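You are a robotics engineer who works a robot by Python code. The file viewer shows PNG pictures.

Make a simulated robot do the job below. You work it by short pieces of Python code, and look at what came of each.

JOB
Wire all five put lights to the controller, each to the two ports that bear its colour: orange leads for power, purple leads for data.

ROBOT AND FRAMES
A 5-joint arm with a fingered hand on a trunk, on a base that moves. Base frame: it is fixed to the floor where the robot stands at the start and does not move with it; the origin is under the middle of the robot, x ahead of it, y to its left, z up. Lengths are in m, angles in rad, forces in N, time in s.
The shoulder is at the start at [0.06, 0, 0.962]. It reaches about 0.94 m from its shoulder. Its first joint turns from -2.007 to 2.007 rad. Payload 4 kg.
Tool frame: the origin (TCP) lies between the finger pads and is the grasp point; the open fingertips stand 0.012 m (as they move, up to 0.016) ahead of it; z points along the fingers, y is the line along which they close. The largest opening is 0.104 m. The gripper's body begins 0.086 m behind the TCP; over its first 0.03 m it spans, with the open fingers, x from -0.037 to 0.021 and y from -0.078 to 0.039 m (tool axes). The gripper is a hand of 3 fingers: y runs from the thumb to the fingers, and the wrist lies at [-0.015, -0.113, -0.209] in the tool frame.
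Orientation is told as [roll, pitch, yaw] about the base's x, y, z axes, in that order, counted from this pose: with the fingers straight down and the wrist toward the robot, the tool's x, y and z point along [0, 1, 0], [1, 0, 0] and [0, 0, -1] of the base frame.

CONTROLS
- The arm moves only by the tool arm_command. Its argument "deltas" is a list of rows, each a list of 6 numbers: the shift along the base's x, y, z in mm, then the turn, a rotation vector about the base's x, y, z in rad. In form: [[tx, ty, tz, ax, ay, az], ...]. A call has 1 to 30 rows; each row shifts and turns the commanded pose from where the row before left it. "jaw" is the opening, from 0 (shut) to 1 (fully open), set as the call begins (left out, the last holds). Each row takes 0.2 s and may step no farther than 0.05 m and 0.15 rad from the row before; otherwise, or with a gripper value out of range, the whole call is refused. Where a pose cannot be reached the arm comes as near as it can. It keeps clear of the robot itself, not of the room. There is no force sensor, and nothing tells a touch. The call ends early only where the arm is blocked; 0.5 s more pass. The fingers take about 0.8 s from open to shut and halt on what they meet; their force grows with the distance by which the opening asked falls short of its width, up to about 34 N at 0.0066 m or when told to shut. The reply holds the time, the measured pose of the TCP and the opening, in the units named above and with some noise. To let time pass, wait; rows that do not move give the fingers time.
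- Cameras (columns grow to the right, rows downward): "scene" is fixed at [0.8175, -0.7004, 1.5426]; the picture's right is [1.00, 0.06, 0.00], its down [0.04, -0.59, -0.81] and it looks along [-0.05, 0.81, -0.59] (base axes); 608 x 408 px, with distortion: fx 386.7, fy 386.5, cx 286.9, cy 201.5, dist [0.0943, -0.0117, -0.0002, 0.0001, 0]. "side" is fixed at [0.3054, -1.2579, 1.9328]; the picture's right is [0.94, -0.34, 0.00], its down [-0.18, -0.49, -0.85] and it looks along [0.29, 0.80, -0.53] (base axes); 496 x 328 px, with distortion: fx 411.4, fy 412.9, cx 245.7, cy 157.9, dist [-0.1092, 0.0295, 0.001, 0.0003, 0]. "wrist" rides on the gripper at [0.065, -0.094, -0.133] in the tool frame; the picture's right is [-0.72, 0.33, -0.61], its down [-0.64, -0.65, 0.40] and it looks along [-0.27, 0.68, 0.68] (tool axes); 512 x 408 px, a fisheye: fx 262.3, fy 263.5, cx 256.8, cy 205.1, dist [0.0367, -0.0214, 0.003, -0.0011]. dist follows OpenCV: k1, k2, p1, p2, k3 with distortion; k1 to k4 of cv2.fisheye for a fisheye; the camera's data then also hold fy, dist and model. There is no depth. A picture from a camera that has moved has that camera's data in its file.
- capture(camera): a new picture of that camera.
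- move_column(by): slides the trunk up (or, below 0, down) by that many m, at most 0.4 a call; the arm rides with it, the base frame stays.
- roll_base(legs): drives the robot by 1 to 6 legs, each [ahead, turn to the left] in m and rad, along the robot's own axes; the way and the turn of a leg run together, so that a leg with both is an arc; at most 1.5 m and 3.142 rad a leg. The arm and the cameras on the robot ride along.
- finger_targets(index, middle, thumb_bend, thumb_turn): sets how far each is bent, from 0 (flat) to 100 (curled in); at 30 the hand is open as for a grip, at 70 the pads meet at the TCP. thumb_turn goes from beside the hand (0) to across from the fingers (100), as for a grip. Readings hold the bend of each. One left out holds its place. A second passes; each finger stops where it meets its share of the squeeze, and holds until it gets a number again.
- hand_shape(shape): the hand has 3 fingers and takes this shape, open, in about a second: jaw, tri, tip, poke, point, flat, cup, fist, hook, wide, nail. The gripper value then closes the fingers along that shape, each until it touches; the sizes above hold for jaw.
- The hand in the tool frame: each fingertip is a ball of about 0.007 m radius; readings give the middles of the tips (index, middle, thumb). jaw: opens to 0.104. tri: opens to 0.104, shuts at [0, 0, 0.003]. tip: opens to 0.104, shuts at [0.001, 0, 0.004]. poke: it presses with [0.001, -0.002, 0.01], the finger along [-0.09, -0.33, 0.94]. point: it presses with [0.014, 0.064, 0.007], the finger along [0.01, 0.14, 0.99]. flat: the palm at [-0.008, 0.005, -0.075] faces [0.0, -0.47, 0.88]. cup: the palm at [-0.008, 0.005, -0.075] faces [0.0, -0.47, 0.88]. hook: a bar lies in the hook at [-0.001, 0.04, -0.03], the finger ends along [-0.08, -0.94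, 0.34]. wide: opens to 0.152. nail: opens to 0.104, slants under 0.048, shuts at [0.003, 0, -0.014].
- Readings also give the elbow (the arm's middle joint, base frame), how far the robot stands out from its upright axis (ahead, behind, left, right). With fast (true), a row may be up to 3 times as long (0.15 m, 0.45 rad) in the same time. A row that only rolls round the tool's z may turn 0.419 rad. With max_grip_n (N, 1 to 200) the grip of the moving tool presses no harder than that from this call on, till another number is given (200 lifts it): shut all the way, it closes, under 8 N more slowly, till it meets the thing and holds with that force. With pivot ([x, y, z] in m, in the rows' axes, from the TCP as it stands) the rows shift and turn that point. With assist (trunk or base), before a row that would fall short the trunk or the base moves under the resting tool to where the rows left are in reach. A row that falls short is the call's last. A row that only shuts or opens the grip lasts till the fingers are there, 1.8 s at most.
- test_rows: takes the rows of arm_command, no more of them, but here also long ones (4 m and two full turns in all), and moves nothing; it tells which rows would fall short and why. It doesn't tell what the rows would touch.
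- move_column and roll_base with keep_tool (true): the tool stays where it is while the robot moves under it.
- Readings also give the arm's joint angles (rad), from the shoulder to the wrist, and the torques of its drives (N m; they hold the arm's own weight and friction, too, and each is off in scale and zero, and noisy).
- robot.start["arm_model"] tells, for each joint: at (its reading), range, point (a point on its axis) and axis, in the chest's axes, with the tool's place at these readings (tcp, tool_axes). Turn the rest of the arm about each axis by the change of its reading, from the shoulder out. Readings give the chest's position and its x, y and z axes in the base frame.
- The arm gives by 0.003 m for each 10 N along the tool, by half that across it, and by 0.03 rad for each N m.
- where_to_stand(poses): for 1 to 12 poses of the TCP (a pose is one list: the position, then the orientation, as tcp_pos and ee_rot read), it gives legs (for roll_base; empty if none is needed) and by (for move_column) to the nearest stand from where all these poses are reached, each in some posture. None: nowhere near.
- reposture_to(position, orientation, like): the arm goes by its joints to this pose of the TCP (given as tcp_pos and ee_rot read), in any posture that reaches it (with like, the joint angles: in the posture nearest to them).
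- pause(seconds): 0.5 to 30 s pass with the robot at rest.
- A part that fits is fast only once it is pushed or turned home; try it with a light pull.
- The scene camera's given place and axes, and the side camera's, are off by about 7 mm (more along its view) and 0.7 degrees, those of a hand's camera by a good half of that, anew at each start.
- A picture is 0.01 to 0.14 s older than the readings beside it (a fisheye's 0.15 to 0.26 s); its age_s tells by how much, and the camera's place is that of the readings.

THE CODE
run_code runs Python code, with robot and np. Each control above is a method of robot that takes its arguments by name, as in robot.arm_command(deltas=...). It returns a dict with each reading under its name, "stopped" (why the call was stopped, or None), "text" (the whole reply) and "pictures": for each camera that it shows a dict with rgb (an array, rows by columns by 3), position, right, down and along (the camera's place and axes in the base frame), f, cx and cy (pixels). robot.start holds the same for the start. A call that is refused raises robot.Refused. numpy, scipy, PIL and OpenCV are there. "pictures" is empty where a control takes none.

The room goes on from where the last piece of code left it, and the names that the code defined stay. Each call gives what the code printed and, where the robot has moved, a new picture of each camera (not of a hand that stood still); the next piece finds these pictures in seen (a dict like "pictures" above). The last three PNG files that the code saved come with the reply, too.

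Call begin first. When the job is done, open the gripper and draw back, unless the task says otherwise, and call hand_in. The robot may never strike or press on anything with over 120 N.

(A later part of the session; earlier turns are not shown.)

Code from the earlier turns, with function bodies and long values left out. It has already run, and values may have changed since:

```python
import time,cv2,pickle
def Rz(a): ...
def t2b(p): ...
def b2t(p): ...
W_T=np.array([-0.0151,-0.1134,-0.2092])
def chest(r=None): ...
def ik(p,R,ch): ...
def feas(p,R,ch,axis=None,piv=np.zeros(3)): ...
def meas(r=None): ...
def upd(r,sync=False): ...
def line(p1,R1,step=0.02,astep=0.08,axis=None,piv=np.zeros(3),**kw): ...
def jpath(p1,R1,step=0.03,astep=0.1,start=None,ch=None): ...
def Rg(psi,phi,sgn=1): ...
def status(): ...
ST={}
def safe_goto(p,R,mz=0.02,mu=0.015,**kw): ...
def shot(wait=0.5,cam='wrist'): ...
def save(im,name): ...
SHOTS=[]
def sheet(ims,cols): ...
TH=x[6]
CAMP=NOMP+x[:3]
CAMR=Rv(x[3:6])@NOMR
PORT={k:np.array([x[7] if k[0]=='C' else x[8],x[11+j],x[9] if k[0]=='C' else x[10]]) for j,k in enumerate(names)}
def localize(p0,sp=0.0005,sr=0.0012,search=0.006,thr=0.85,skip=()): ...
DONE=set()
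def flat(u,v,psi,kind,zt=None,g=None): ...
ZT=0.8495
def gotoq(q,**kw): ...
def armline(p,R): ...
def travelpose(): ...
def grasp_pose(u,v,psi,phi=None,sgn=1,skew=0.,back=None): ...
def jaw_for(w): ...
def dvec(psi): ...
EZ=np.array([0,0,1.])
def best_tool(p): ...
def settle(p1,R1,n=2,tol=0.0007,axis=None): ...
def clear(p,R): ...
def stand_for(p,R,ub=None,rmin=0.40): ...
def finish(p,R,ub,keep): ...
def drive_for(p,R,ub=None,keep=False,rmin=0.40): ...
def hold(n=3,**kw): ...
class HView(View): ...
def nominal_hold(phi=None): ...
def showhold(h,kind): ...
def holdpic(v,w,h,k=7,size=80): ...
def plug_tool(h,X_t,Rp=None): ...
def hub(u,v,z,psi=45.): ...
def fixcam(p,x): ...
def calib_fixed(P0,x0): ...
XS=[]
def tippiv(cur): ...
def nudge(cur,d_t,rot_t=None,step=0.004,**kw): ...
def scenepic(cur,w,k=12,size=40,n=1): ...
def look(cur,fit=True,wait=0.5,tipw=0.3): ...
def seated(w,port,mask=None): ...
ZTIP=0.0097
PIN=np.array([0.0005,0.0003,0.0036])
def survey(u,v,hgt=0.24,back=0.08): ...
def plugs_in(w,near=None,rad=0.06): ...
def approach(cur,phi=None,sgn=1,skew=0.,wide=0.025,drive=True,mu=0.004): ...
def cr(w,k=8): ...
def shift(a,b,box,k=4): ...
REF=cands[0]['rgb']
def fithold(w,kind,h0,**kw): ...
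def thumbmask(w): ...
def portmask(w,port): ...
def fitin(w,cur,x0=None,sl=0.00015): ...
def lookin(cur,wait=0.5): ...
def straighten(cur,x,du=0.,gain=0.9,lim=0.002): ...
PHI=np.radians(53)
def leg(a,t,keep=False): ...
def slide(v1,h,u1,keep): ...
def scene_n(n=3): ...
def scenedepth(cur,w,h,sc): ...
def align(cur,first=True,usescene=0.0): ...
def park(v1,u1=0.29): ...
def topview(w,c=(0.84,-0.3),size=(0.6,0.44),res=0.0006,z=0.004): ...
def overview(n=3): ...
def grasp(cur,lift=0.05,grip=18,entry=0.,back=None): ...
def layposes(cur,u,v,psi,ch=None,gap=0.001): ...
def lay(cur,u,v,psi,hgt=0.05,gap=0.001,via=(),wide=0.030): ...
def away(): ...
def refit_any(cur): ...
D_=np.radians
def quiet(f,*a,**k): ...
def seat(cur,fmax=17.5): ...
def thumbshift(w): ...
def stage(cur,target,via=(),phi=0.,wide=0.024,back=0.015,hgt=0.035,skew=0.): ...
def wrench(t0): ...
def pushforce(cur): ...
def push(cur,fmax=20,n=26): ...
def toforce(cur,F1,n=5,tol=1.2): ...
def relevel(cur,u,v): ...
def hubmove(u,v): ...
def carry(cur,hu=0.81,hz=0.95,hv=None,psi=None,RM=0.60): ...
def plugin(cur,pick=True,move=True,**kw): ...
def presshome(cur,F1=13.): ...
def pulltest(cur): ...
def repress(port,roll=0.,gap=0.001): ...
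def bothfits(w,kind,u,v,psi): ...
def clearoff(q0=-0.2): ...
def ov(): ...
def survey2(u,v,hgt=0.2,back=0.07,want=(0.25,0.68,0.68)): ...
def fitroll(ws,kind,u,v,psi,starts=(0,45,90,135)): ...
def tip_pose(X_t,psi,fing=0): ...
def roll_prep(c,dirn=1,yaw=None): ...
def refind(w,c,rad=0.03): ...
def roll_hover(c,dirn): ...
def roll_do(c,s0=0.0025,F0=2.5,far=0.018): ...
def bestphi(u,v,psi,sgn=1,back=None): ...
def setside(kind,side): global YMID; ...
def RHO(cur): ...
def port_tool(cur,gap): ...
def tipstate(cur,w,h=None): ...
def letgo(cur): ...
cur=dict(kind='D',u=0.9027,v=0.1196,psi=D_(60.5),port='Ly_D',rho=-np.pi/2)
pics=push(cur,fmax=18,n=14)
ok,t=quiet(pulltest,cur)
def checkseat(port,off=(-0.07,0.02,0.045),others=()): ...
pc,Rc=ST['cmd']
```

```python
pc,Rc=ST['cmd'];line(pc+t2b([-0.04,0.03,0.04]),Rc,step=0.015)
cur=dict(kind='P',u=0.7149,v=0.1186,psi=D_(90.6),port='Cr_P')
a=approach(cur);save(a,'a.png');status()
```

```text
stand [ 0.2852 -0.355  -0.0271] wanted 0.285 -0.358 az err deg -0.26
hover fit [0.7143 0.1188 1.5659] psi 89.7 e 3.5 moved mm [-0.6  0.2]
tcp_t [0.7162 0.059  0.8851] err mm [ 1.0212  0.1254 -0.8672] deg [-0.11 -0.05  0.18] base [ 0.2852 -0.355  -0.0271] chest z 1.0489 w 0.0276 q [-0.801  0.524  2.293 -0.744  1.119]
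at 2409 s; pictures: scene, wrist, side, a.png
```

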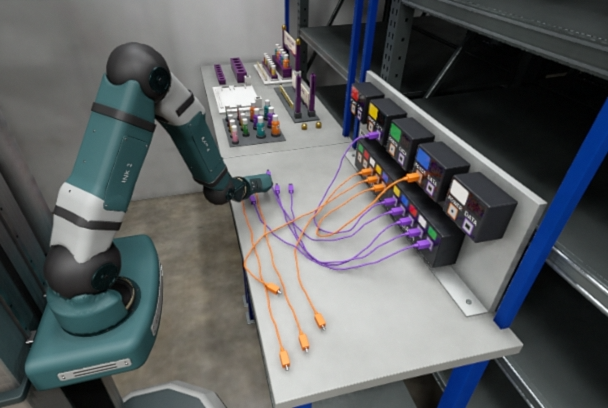

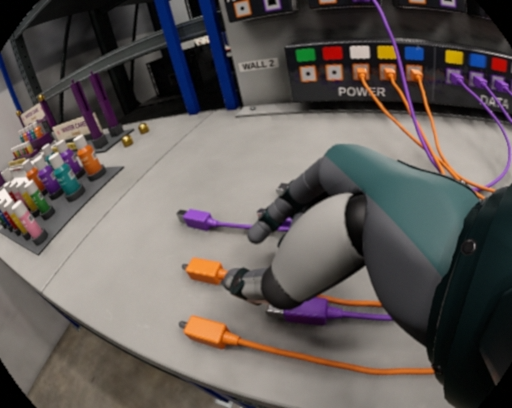

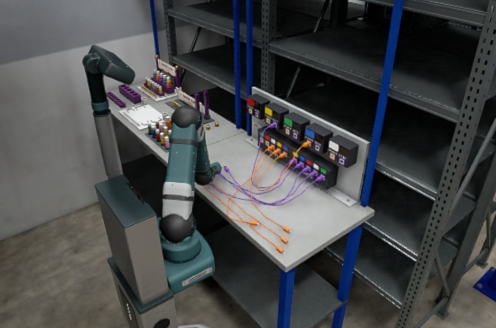

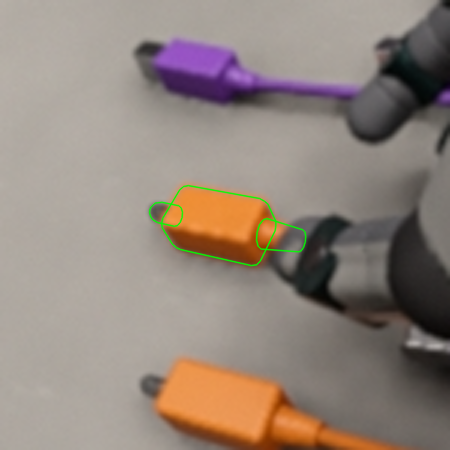

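```python
b=grasp(cur,lift=0.03);save(b,'a.png')
pc,Rc=ST['cmd'];line(pc+t2b([0.02,0.115,0.005]),Rc,step=0.012,axis=EZ,piv=PIN);status()
save(overview(2),'o.png')
```

```text
before closing: off mm [1.3 0.7 1.4] [ 2.   0.3 -0.3] w 0.0276 tq [-0.7, -16.09, -4.9, -0.92, 0.02]
held width 0.0107 [[0.0029, 0.0098, 0.0045], [-0.0088, -0.0032, -0.0572], [0.0032, -0.0132, 0.0021]]
hold shoulder [2.02 0.95 1.28] tip [10.8   1.5   1.23] roll,pitch,yaw [-1.4  0.3  3.6] fit 3.8
tcp_t [0.7331 0.216  0.897 ] err mm [ 0.6986  2.4025 -0.6261] deg [-0.09 -0.1   0.07] base [ 0.2852 -0.355  -0.0271] chest z 1.0489 w 0.0107 q [-0.946  0.723  1.831 -0.51   1.175]
at 2419 s; pictures: scene, wrist, side, a.png, o.png
```

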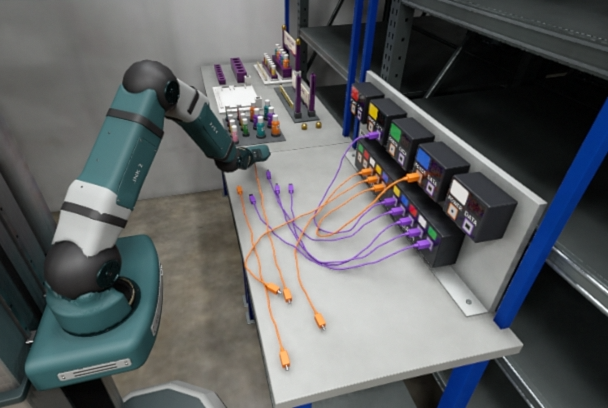

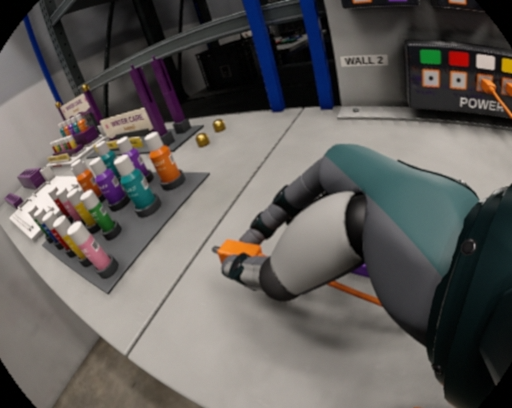

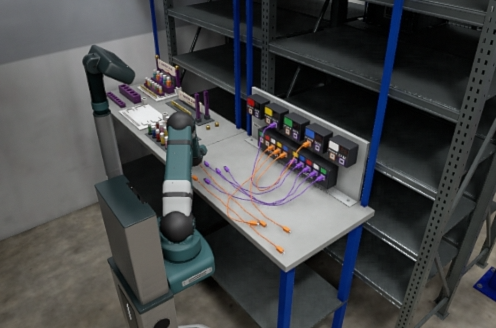

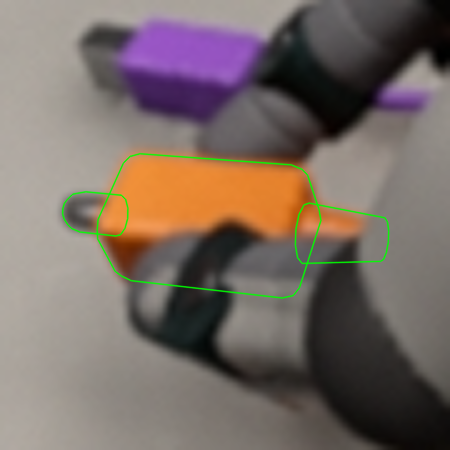

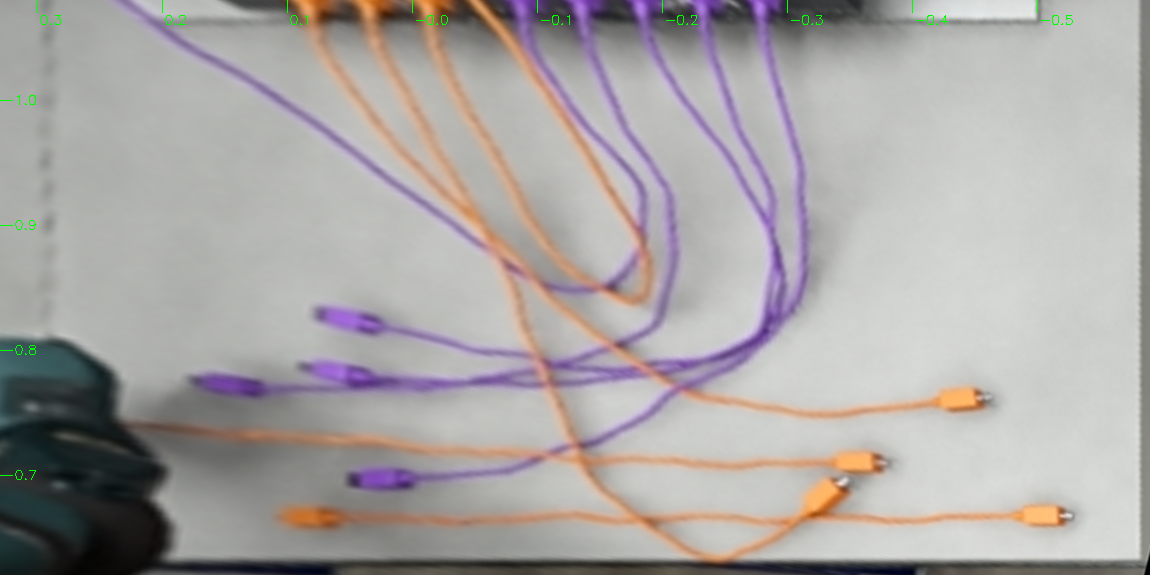

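```python
carry(cur,hz=0.97,hu=0.82,hv=0.10,psi=45.);status()
w=localize(shot());SHOTS.pop();h,e,v,sd=fithold(w,'P',cur['h'],sy=0.0001);print(showhold(h,'P'),e);save(holdpic(v,w,h,k=5,size=90)[:,:450],'a.png')
p,R=port_tool(cur,0.035);ps=jpath(*feas(p+t2b([-0.03,0,0.02]),R,chest()),0.02,0.07)
print(np.array([np.r_[b2t(a),b2t(a+b@W_T)] for a,b in ps[::3]]).round(3))
```

```text
hubs 0.76 0.05, 0.76 0.21 stand -0.36 -> 0.12 -> 0.62
stand [0.3391 0.6214 0.0489] wanted 0.341 0.620 az err deg -0.04
tcp_t [0.7742 0.2148 0.9686] err mm [0. 0. 0.] deg [0. 0. 0.] base [0.3391 0.6214 0.0489] chest z 1.0494 w 0.0108 q [0.93  0.639 1.309 1.199 0.553]
thumb match poor 0.59
shoulder [2.15 1.68 3.37] tip [10.87  2.41  4.31] roll,pitch,yaw [ 8.2 -6.1  4.8] 5.5595234925772345
[[0.784 0.204 0.967 0.765 0.177 1.203]
 [0.815 0.173 0.964 0.766 0.179 1.197]
 [0.846 0.141 0.96  0.767 0.18  1.182]
 [0.877 0.109 0.956 0.771 0.178 1.159]
 [0.907 0.078 0.953 0.777 0.174 1.128]
 [0.938 0.046 0.949 0.788 0.164 1.091]]
at 2503 s; pictures: scene, wrist, side, a.png
```

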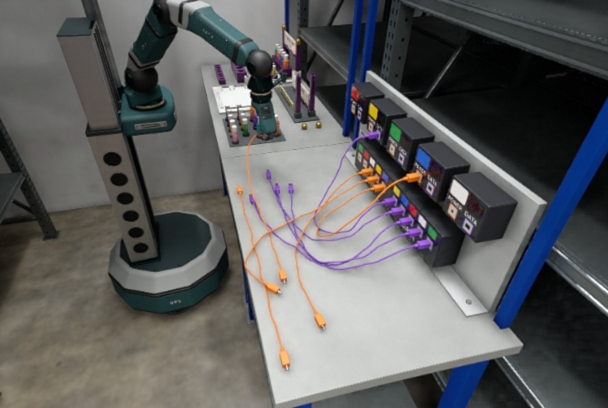

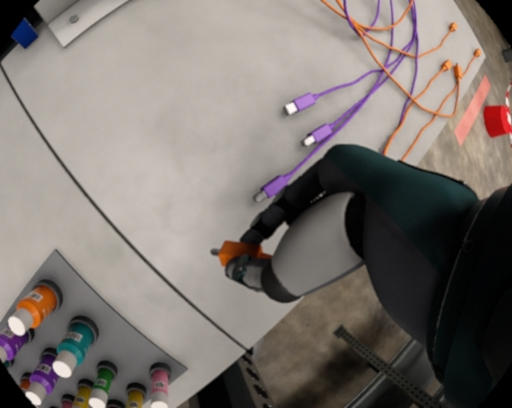

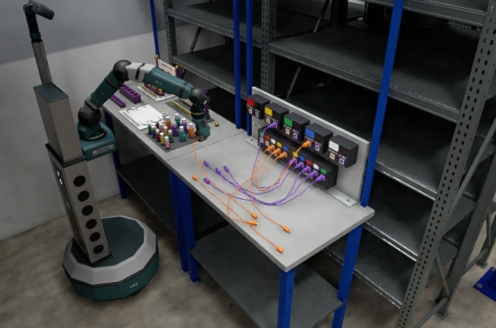

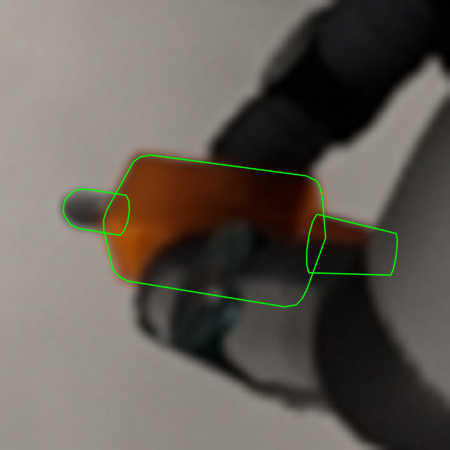

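```python
plugin(cur,pick=False,move=False);status()
```

```text
hold shoulder [2.81 0.87 3.67] tip [11.55  1.36  4.62] roll,pitch,yaw [ 0.3 -6.2  3.2] thumb -2
scene depth shift -1.00 mm n 43 rms 4.4 [106.   6.]
tip [-3.23 -0.16  0.42] ang [ 3.6 -0.5  1. ] | by 
  1.11 [ 3.7 -1.2 2.9] 0.1N | 2.09 [ 4.1 -0.7 4.2] 2.2N | 2.27 [ 4.2 -1.2 3.2] 2.3N | 3.35 [ 7.1 -3.7 -0.7] 3.5N | 3.48 [ 7.1 -2.5 -0.9] 3.2N | 3.47 [4.6 2.1 1.9] 4.0N | 3.39 [3.3 4.2 1.7] 5.8N | 3.72 [4.2 3.5 0.7] 7.4N | 3.97 [ 4.  1.7 -0.5] 7.5N | 4.60 [4. 0.9 0.7] 10.7N | 7.77 [5.5 0.8 0.1] 8.4N | 8.84 [5.8 0.6 0.1] 9.1N | 9.01 [6. 1.8 0.9] 11.6N
push ends: ok True force [11.6  0.9 -1.3] [[0.0023, 0.0102, 0.0047], [-0.0088, -0.0032, -0.0572], [0.0024, -0.0139, 0.0017]]
ymid-thumb 3.25 thumb -3.08 | hold shoul
depth 8.89 off [-0.05  0.03] ang [ 6.7 -0.4 -1.3] F -3.1 fit ... pull -2.9 N at depth 8.9 holds True ; home at 9.1
Cr_P shoulder off mm [-0.42 -0.14  0.09] deg [ 6.7 -0.1 -0.9] fit 4.7
tcp_t [0.9774 0.0252 0.9598] err mm [ 0.386   0.7464 -1.3561] deg [ 0.06  0.14 -0.07] base [0.339  0.6214 0.0489] chest z 1.0483 w 0.0268 q [0.895 0.97  1.019 0.202 1.089]
at 2540 s; pictures: scene, wrist, side, a.png
```

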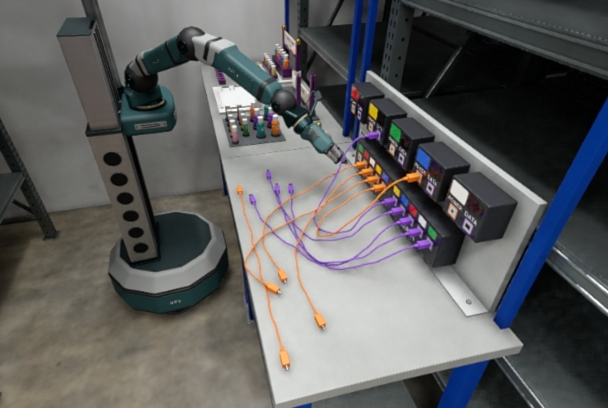

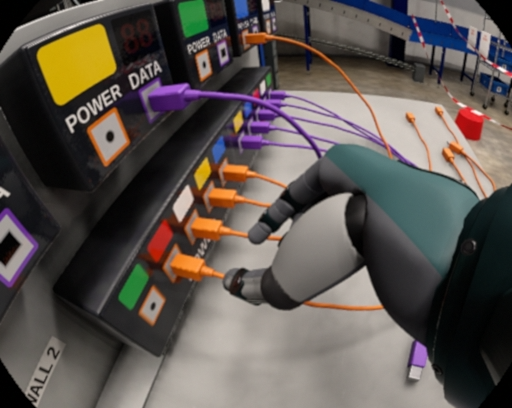

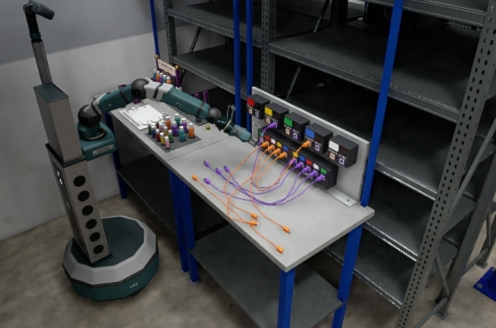

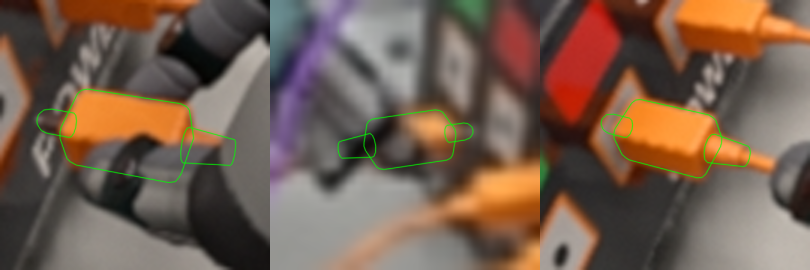

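```python
pc,Rc=ST['cmd'];line(pc+t2b([-0.05,0.05,0.02]),Rc,step=0.015);pc,Rc=ST['cmd'];line(pc+t2b([-0.03,0.03,0.08]),Rc,step=0.02)
gotoq([0.45,0.05,1.75,1.1,1.0]);ov()
```

```text
at 2548 s; pictures: scene, wrist, side, o.png, s.png
```

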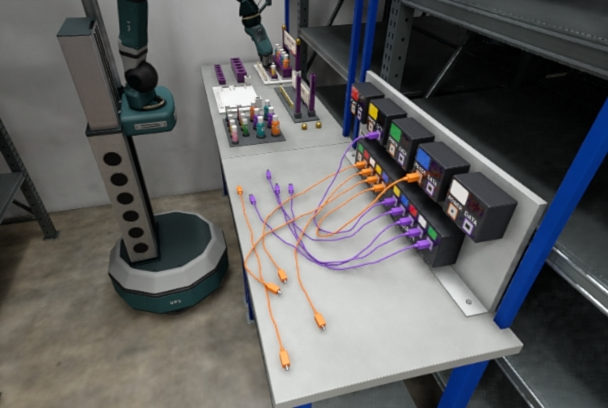

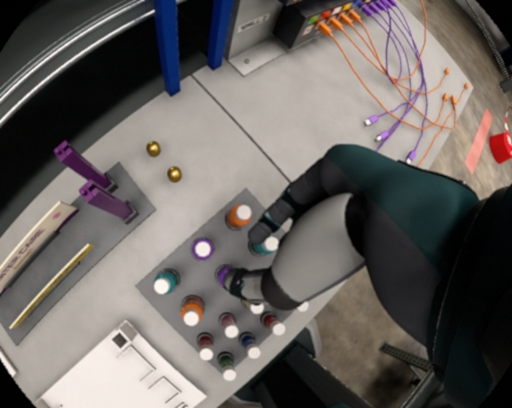

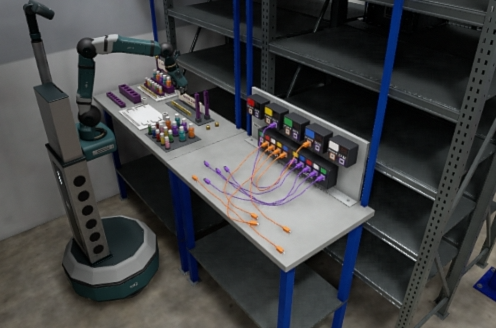

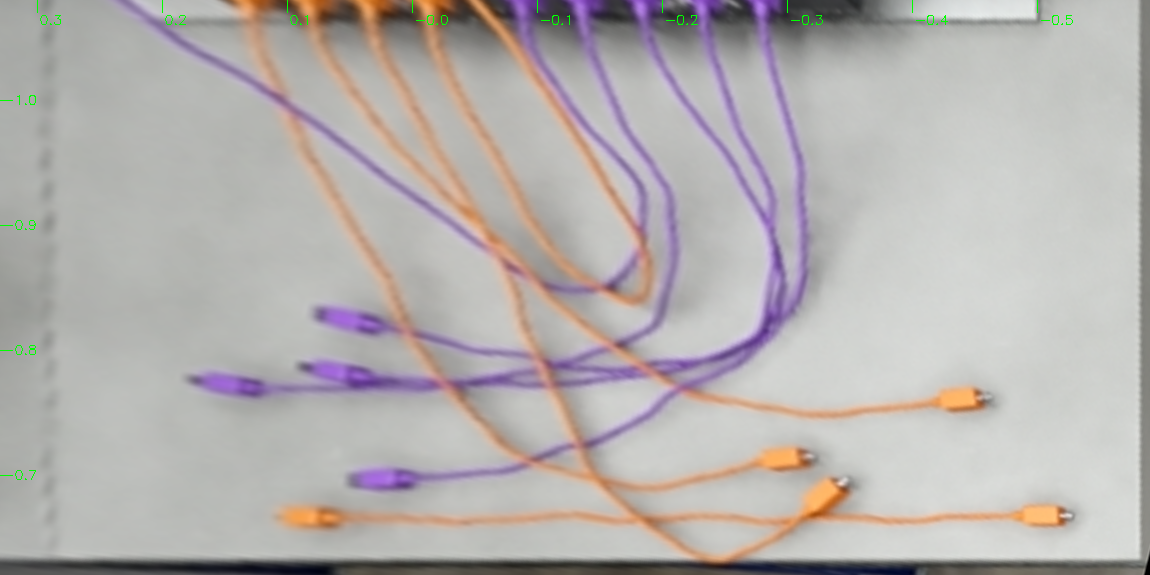

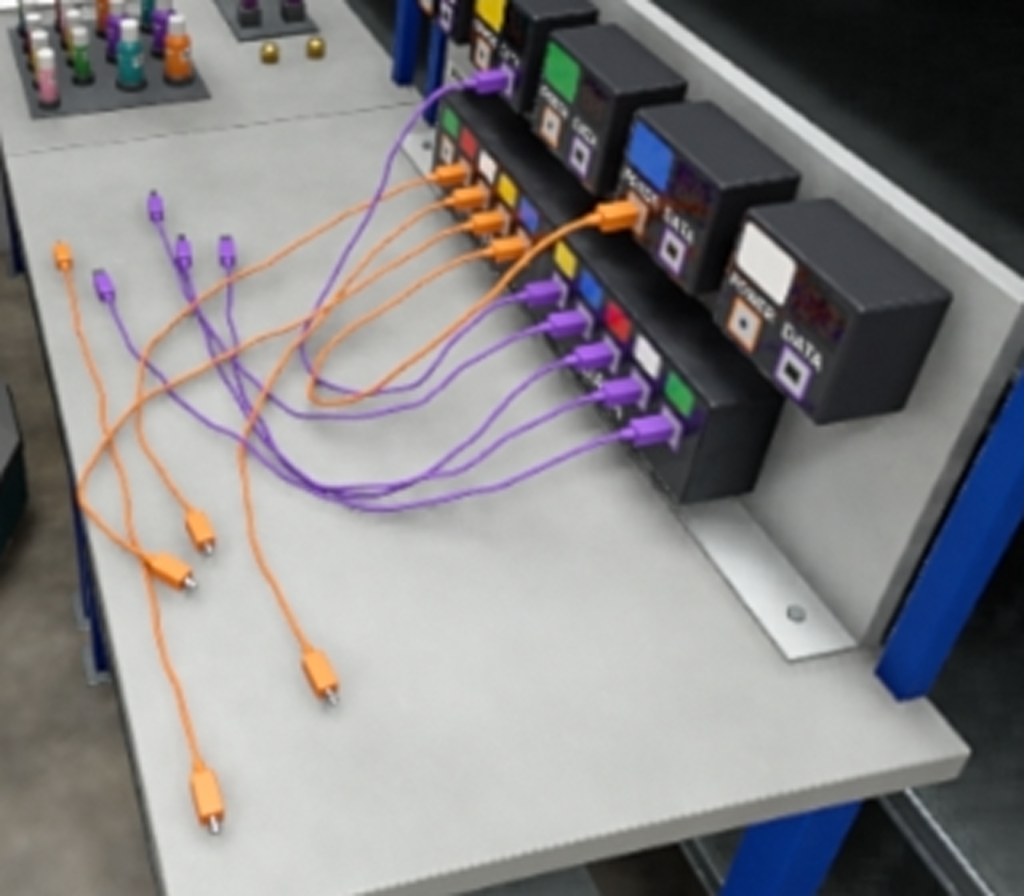

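```python
cur=dict(kind='P',u=0.692,v=-0.340,psi=D_(-47),port='Ly_P')
for ph in (0,15,28):
    p,R=grasp_pose(cur['u'],cur['v'],cur['psi'],D_(ph),-1);print(ph,np.round(stand_for(p,R,rmin=0.33),3),armline(p,R)[0].round(3),np.degrees(armline(p,R)[1]).round(1))
a=approach(cur,phi=D_(28),sgn=-1,wide=0.023);save(a,'a.png');status()
```

```text
0 [ 0.29  -0.658] [ 0.608 -0.417  1.072] 43.0
15 [ 0.209 -0.511] [ 0.57  -0.376  1.069] 24.0
28 [ 0.155 -0.406] [ 0.539 -0.342  1.054] 11.1
stand [ 0.1585 -0.3917 -0.2471] wanted 0.155 -0.406 az err deg -0.03
hover fit [ 0.6933 -0.3427 -0.8845] psi -50.7 e 4.9 moved mm [ 1.3 -2.7]
tcp_t [ 0.6772 -0.3669  0.923 ] err mm [1.4271 0.1777 1.3025] deg [ 0.08 -0.04  0.02] base [ 0.1586 -0.3917 -0.2471] chest z 1.0478 w 0.0223 q [-0.361  0.136  2.377 -0.159 -0.78 ]
at 2574 s; pictures: scene, wrist, side, a.png
```

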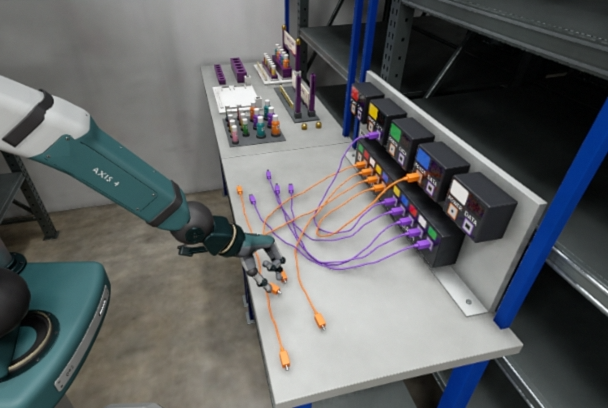

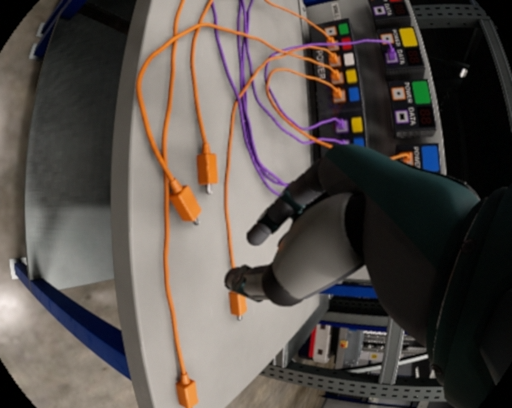

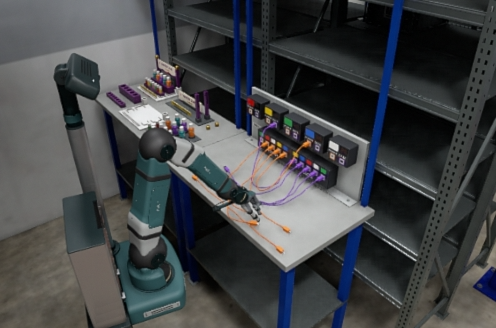

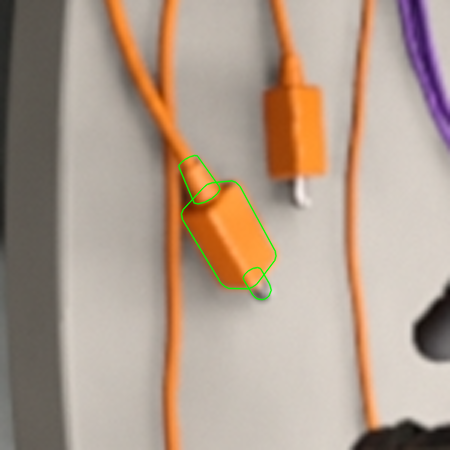

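```python
cur['dz']=0.001
b=grasp(cur,lift=0.03,back=0.012)
h,b=refit_any(cur);cur['h']=h;save(b,'a.png')
for t in [(0.74,-0.375,-15),(0.785,-0.39,20),(0.81,-0.385,45)]:
    p,R=layposes(cur,t[0],t[1],D_(t[2]));print(ik(p,R,chest()))
```

```text
before closing: off mm [-0.3 -0.7  3.7] [0.3 0.5 0.4] w 0.0223 tq [-0.32, -12.1, -5.48, -0.79, 0.04]
held width 0.0084 [[0.004, 0.013, 0.0044], [-0.0094, -0.003, -0.0591], [0.0025, -0.0114, 0.0025]]
thumb match poor 0.54
thumb match poor 0.54
thumb match poor 0.54
thumb match poor 0.54
thumb match poor 0.54
in hand: change roll,pitch,yaw [-10.8  -3.4  -4.3] shift [-1.   1.  -0.4] fit 4.9
lay: roll, pitch [-44.2  -1.7]
(array([-0.3837,  0.4813,  1.8938,  0.463 , -1.4537]), np.float64(0.46623821773474744))
lay: roll, pitch [-54.5   1.3]
(array([-0.3453,  0.5598,  1.7633,  0.5827, -2.1245]), np.float64(0.499100029170933))
lay: roll, pitch [-59.5   4.7]
(array([-0.3306,  0.5939,  1.7116,  0.6129, -2.592 ]), np.float64(0.5115412359567818))
at 2582 s; pictures: scene, wrist, side, a.png
```

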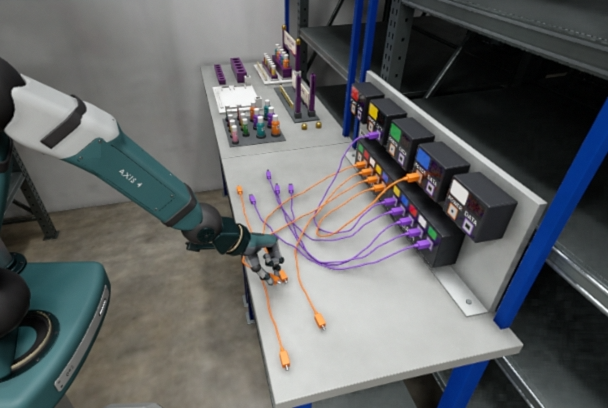

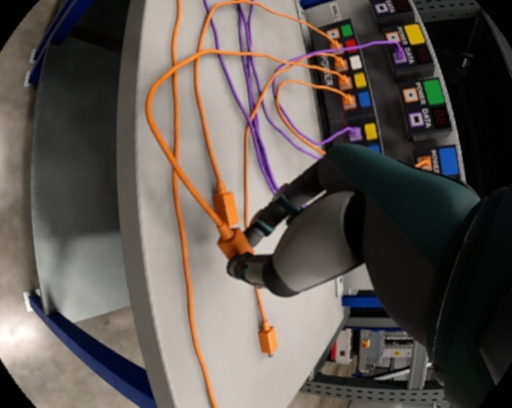

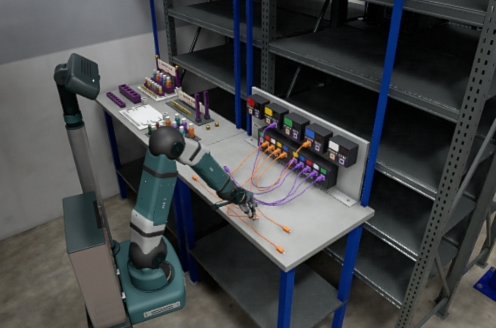

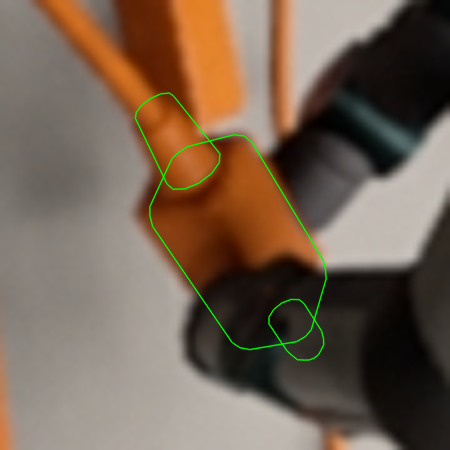

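```python
p,R=grasp_pose(cur['u'],cur['v'],cur['psi'],cur['phi'],-1,0.,0.012);X,Rp=flat(cur['u'],cur['v'],cur['psi'],'P');cur['h']=(R.T@(X-p-0.0022*EZ),R.T@Rp)
pc,Rc=ST['cmd'];line(pc+0.015*EZ,Rc,step=0.008)
w=lay(cur,0.81,-0.39,D_(40),hgt=0.04,via=[(0.74,-0.38,D_(-15)),(0.785,-0.395,D_(20))])
P=plugs_in(w);save(topview(w,(0.78,-0.33),(0.45,0.32),0.0005),'a.png')
```

```text
lay: roll, pitch [-54.6   3.7]
lay: roll, pitch [-30.4  -1.1]
lay: roll, pitch [-46.3   1.1]
look q [-0.4118  0.3921  1.7532  0.241  -2.0881] cam [ 0.71   -0.3901  1.0995] dist 0.269 dir [0.3511 0.6621 0.6621] clear [0.144 0.183]
P u 0.8154 v -0.4314 psi -8.4 fit 4.2
P u 0.7615 v -0.4540 psi -83.2 fit 4.2
P u 0.6658 v 0.0925 psi 90.5 fit 3.1
D u 0.8237 v 0.0580 psi 80.2 fit 3.2
D u 0.8028 v -0.2745 psi 135.6 fit 5.4
D u 0.7742 v 0.0099 psi -94.4 fit 5.4
D u 0.7724 v 0.1550 psi 83.5 fit 3.0
D u 0.6946 v 0.0313 psi 94.4 fit 2.8
at 2599 s; pictures: scene, wrist, side, a.png
```

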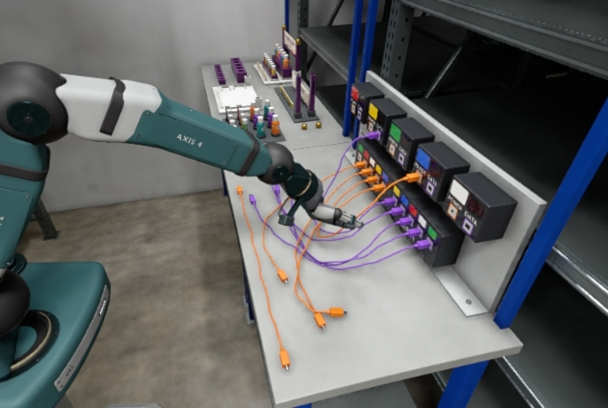

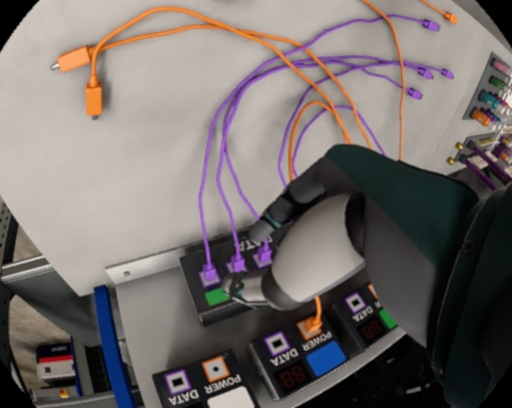

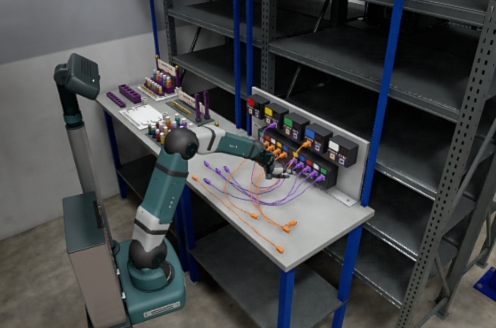

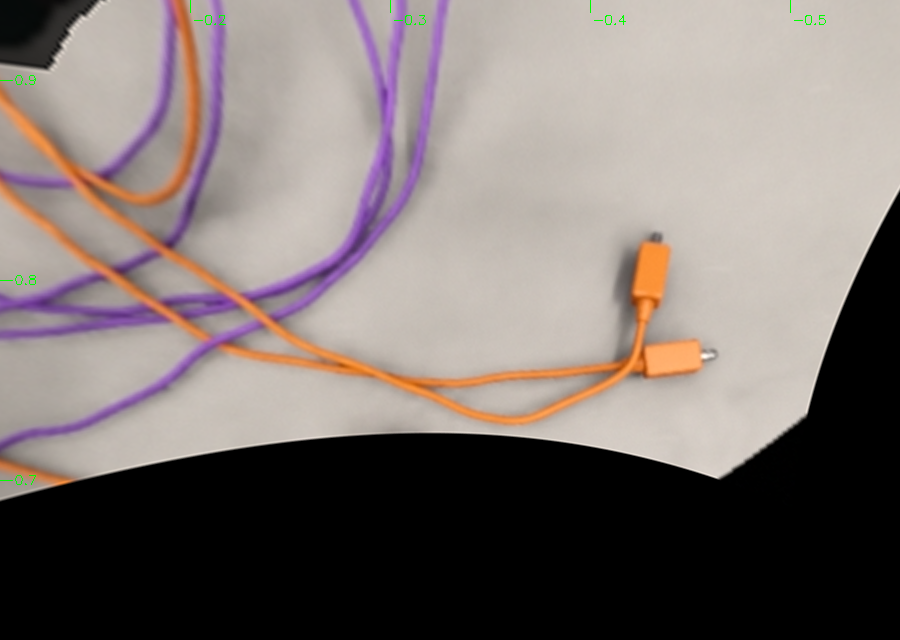

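```python
cur=dict(kind='P',u=0.8154,v=-0.4314,psi=D_(-8.4),port='Ly_P')
a=approach(cur,phi=D_(36));w=localize(shot());SHOTS.pop();o_,im=bothfits(w,'P',cur['u'],cur['v'],cur['psi']);save(np.hstack([a,cv2.resize(im,(225,450))]),'a.png');status()
```

```text
stand [ 0.2957  0.2692 -0.0141] wanted 0.297 0.273 az err deg 0.26
hover fit [ 0.8151 -0.432  -0.108 ] psi -6.2 e 4.4 moved mm [-0.3 -0.6]
P flat [ 0.815  -0.4319 -0.1094] 4.51 | side [ 0.8142 -0.4308 -0.1015] 4.95 psi -6
tcp_t [ 0.7582 -0.4223  0.8873] err mm [1.1907 0.2214 0.4814] deg [0.17 0.21 0.13] base [ 0.2958  0.2693 -0.0141] chest z 1.0487 w 0.0248 q [1.073 1.004 1.107 0.166 0.853]
at 2630 s; pictures: scene, wrist, side, a.png
```

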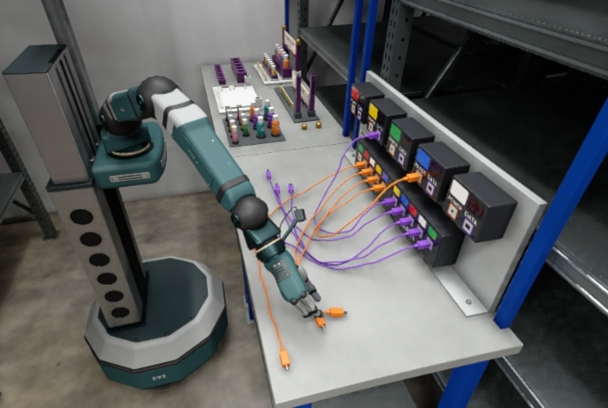

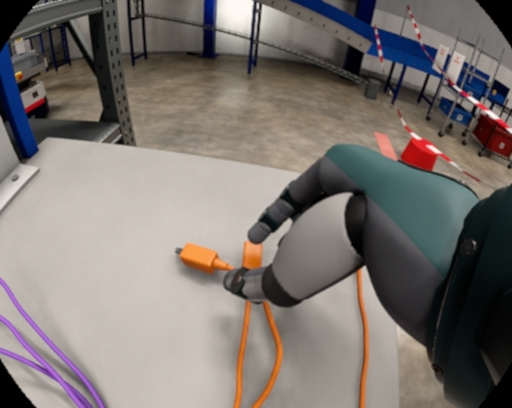

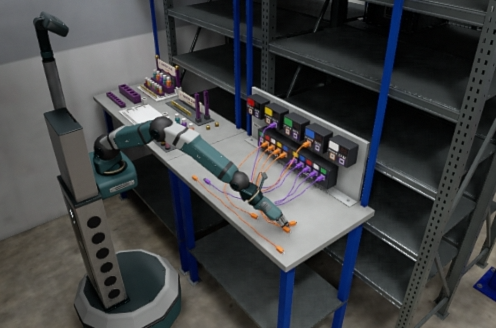

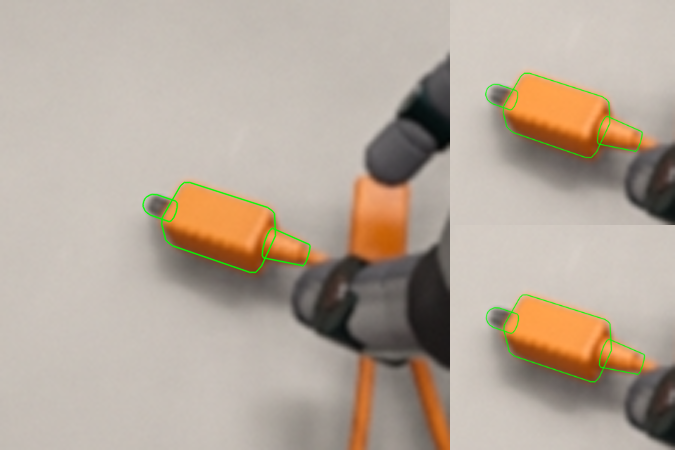

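```python
cur['dz']=0.0008
b=grasp(cur,lift=0.03)
def relevel2(cur,u,v,psi=0.,gap=0.017):
    R=Rg(psi,PHI);p=t2b([u,v,ZT+ZTIP+0.0003])-R@PIN;p,R=feas(p,R,chest(),axis=EZ,piv=PIN);print('heading %.1f'%np.degrees(np.arctan2(*b2t(R[:,0])[1::-1])))
    safe_goto(p+0.03*EZ,R,step=0.012,astep=0.05,mu=0.008,mz=0.012);line(p+0.008*EZ,R,step=0.004)
    w=localize(shot());SHOTS.pop();e=(w['tool2'][0]-ST['cmd'][0])*[0,0,1];line(p-e+0.001*EZ,R,step=0.002)
    pc,Rc=ST['cmd'];line(pc-(meas()[0]-p)*[0,0,0.8],Rc,step=0.002);hold(3,jaw=jaw_for(gap));hold(3,jaw=0.0,grip=18)
    pc,Rc=ST['cmd'];line(pc+0.045*EZ,Rc,step=0.008);cur['phi']=PHI
    w=localize(shot());SHOTS.pop();h,e,v,sd=fithold(w,cur['kind'],nominal_hold(),sy=0.0001,sp=0.003);cur['h']=h;print('hold',showhold(h,cur['kind']),'fit %.1f'%e,ST['r']['fingertips'])
    return holdpic(v,w,h,k=5,size=90)[:,:450]
c=relevel2(cur,0.835,-0.375,D_(-12));save(np.hstack([b,c]),'a.png')
```

```text
yaw left over 0.3
before closing: off mm [ 0.1 -0.1  3.3] [-0.5  0.2  0.6] w 0.0248 tq [0.13, -23.63, -8.54, -0.74, -0.03]
held width 0.0105 [[0.0006, 0.0123, 0.0045], [-0.0079, -0.0024, -0.0579], [0.0003, -0.0138, 0.003]]
hold shoulder [-1.53 -1.32  5.24] tip [ 7.01 -1.61  7.36] roll,pitch,yaw [  0.8 -13.9  -2. ] fit 3.5
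heading -12.9
hold shoulder [-2.23  3.06 -0.08] tip [ 6.38  4.86 -0.34] roll,pitch,yaw [-0.1  1.7 11.8] fit 3.3 [[0.0011, 0.0108, 0.0043], [-0.0092, -0.0029, -0.0587], [0.0005, -0.0144, 0.0028]]
at 2647 s; pictures: scene, wrist, side, a.png
```

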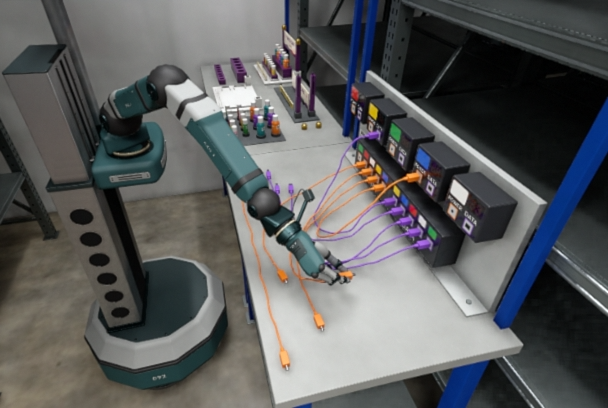

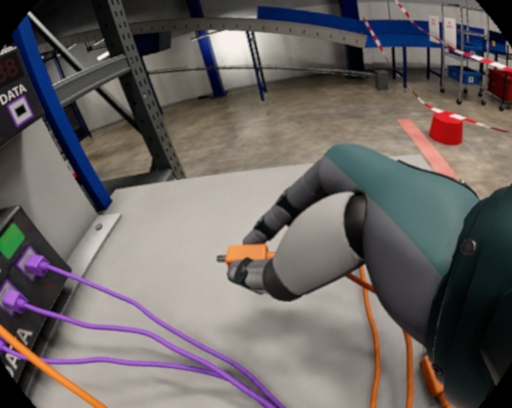

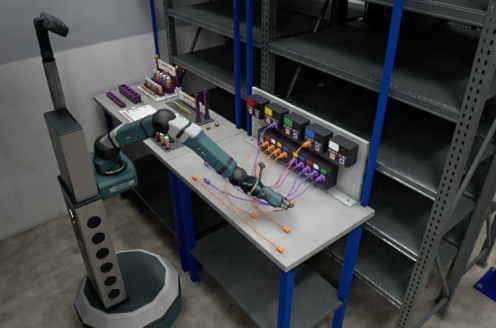

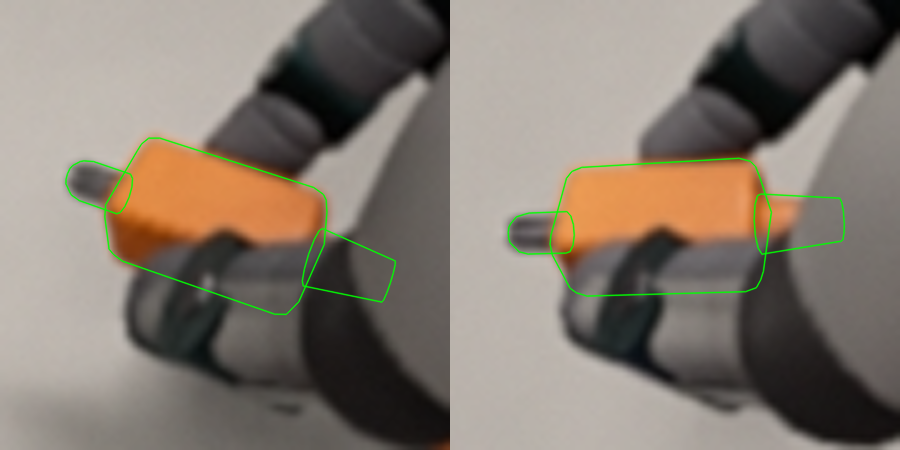

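```python
def relevel2(cur,u,v,psi=0.,gap=0.017,shift=0.):
    R=Rg(psi,PHI);p=t2b([u,v,ZT+ZTIP+0.0003])-R@PIN;p,R=feas(p,R,chest(),axis=EZ,piv=PIN);hd=np.arctan2(*b2t(R[:,0])[1::-1]);print('heading %.1f'%np.degrees(hd))
    safe_goto(p+0.03*EZ,R,step=0.012,astep=0.05,mu=0.008,mz=0.012);line(p+0.008*EZ,R,step=0.004)
    w=localize(shot());SHOTS.pop();e=(w['tool2'][0]-ST['cmd'][0])*[0,0,1];line(p-e+0.001*EZ,R,step=0.002)
    pc,Rc=ST['cmd'];line(pc-(meas()[0]-p)*[0,0,0.8],Rc,step=0.002);hold(3,jaw=jaw_for(gap))
    if shift: pc,Rc=ST['cmd'];line(pc+shift*dvec(hd),Rc,step=0.002)
    hold(3,jaw=0.0,grip=18)
    pc,Rc=ST['cmd'];line(pc+0.045*EZ,Rc,step=0.008);cur['phi']=PHI
    w=localize(shot());SHOTS.pop();h,e,v,sd=fithold(w,cur['kind'],nominal_hold(),sy=0.0001,sp=0.003,sa=0.2);cur['h']=h;print('hold',showhold(h,cur['kind']),'fit %.1f'%e,ST['r']['fingertips'])
    return holdpic(v,w,h,k=5,size=90)[:,:450]
c=relevel2(cur,0.832,-0.425,D_(-15),gap=0.018,shift=-0.002);save(c,'a.png')
```

```text
heading -14.9
hold shoulder [0.62 1.77 0.7 ] tip [9.34 2.99 0.73] roll,pitch,yaw [-0.5 -0.2  7.9] fit 3.6 [[0.0015, 0.0123, 0.004], [-0.0079, -0.0026, -0.0585], [0.0006, -0.0125, 0.0028]]
at 2658 s; pictures: scene, wrist, side, a.png
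```

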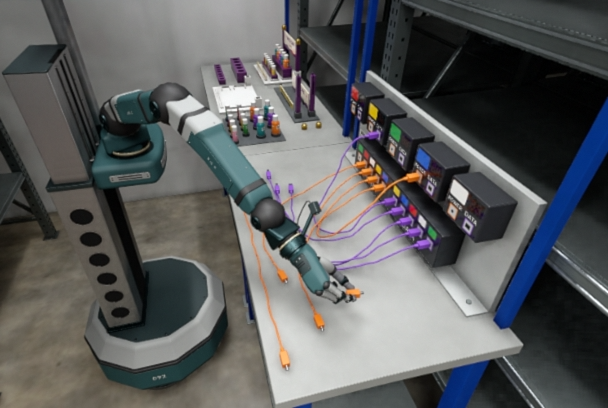

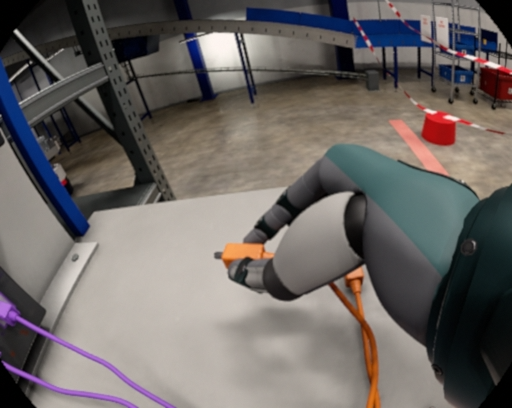

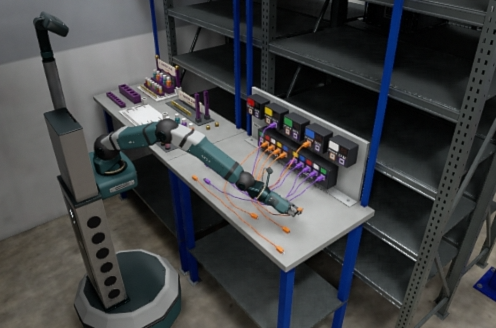

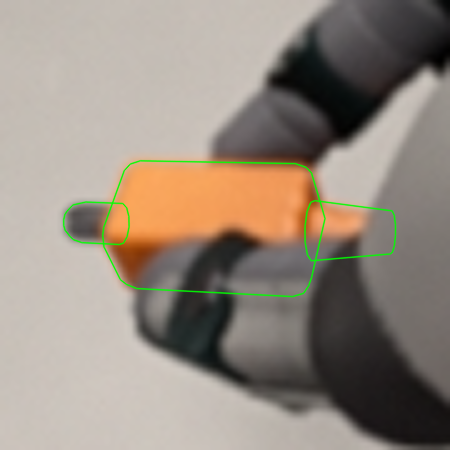

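```python
for rho in (20,10,0,-10,-20,-30):
    cur['rho']=D_(rho);p,R=port_tool(cur,-0.009);W,az=armline(p,R);s_=stand_for(p,R)
    ch=(t2b([s_[0],s_[1],1.0486]),Rz(TH));q,Dd=ik(p,R,ch)
    print(rho,np.round(s_,3),W.round(3),'az %.1f'%np.degrees(az),q.round(2),round(Dd,3),np.round(clear(p,R),3))
cur['rho']=0.
```

```text
20 [0.334 0.524] [0.875 0.109 1.208] az -40.8 [0.71 0.85 0.92 0.56 1.45] 0.655 [0.185 0.006]
10 [0.355 0.627] [0.875 0.135 1.19 ] az -46.9 [0.82 1.08 0.56 0.58 1.29] 0.688 [0.189 0.006]
0 [0.355 0.73 ] [0.875 0.158 1.168] az -51.2 [0.89 1.3  0.21 0.57 1.15] 0.743 [0.192 0.006]
-10 [0.355 0.811] [0.875 0.177 1.143] az -54.0 [0.94 1.34 0.21 0.39 1.03] 0.789 [0.189 0.006]
-20 [0.355 0.868] [0.875 0.191 1.114] az -55.8 [0.97 1.38 0.21 0.2  0.93] 0.822 [0.185 0.006]
-30 [0.355 0.9  ] [0.875 0.2   1.084] az -56.7 [0.99 1.42 0.21 0.02 0.83] 0.839 [0.182 0.006]
at 2658 s; pictures: none, as the robot has not moved
```

```python
cur['rho']=D_(13)
hub(0.79,-0.15,1.0,15.)
carry(cur,hz=1.0,hu=0.80,hv=0.12,psi=35.,RM=0.63)
upd(robot.move_column(by=0.05,keep_tool=True),True);status()
w=localize(shot());SHOTS.pop();SHADE[0]=True;h,e,v,sd=fithold(w,'P',cur['h'],sy=0.0001);SHADE[0]=False;print(showhold(h,'P'),e);save(holdpic(v,w,h,k=5,size=90)[:,:450],'a.png')
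```

```text
hub 0.79 0.16 stand 0.27 -> 0.58
stand [ 0.3572  0.5826 -0.0111] wanted 0.355 0.583 az err deg -0.05
tcp_t [0.7969 0.1687 1.0013] err mm [0. 0. 0.] deg [0. 0. 0.] base [ 0.3569  0.5826 -0.0111] chest z 1.0955 w 0.0111 q [0.876 0.66  1.316 1.171 0.74 ]
thumb match poor 0.55
shoulder [ 1.54 -0.04  0.74] tip [10.33 -0.03  0.66] roll,pitch,yaw [-1.5  0.5  0.1] 4.5033867485015
at 2705 s; pictures: scene, wrist, side, a.png
```

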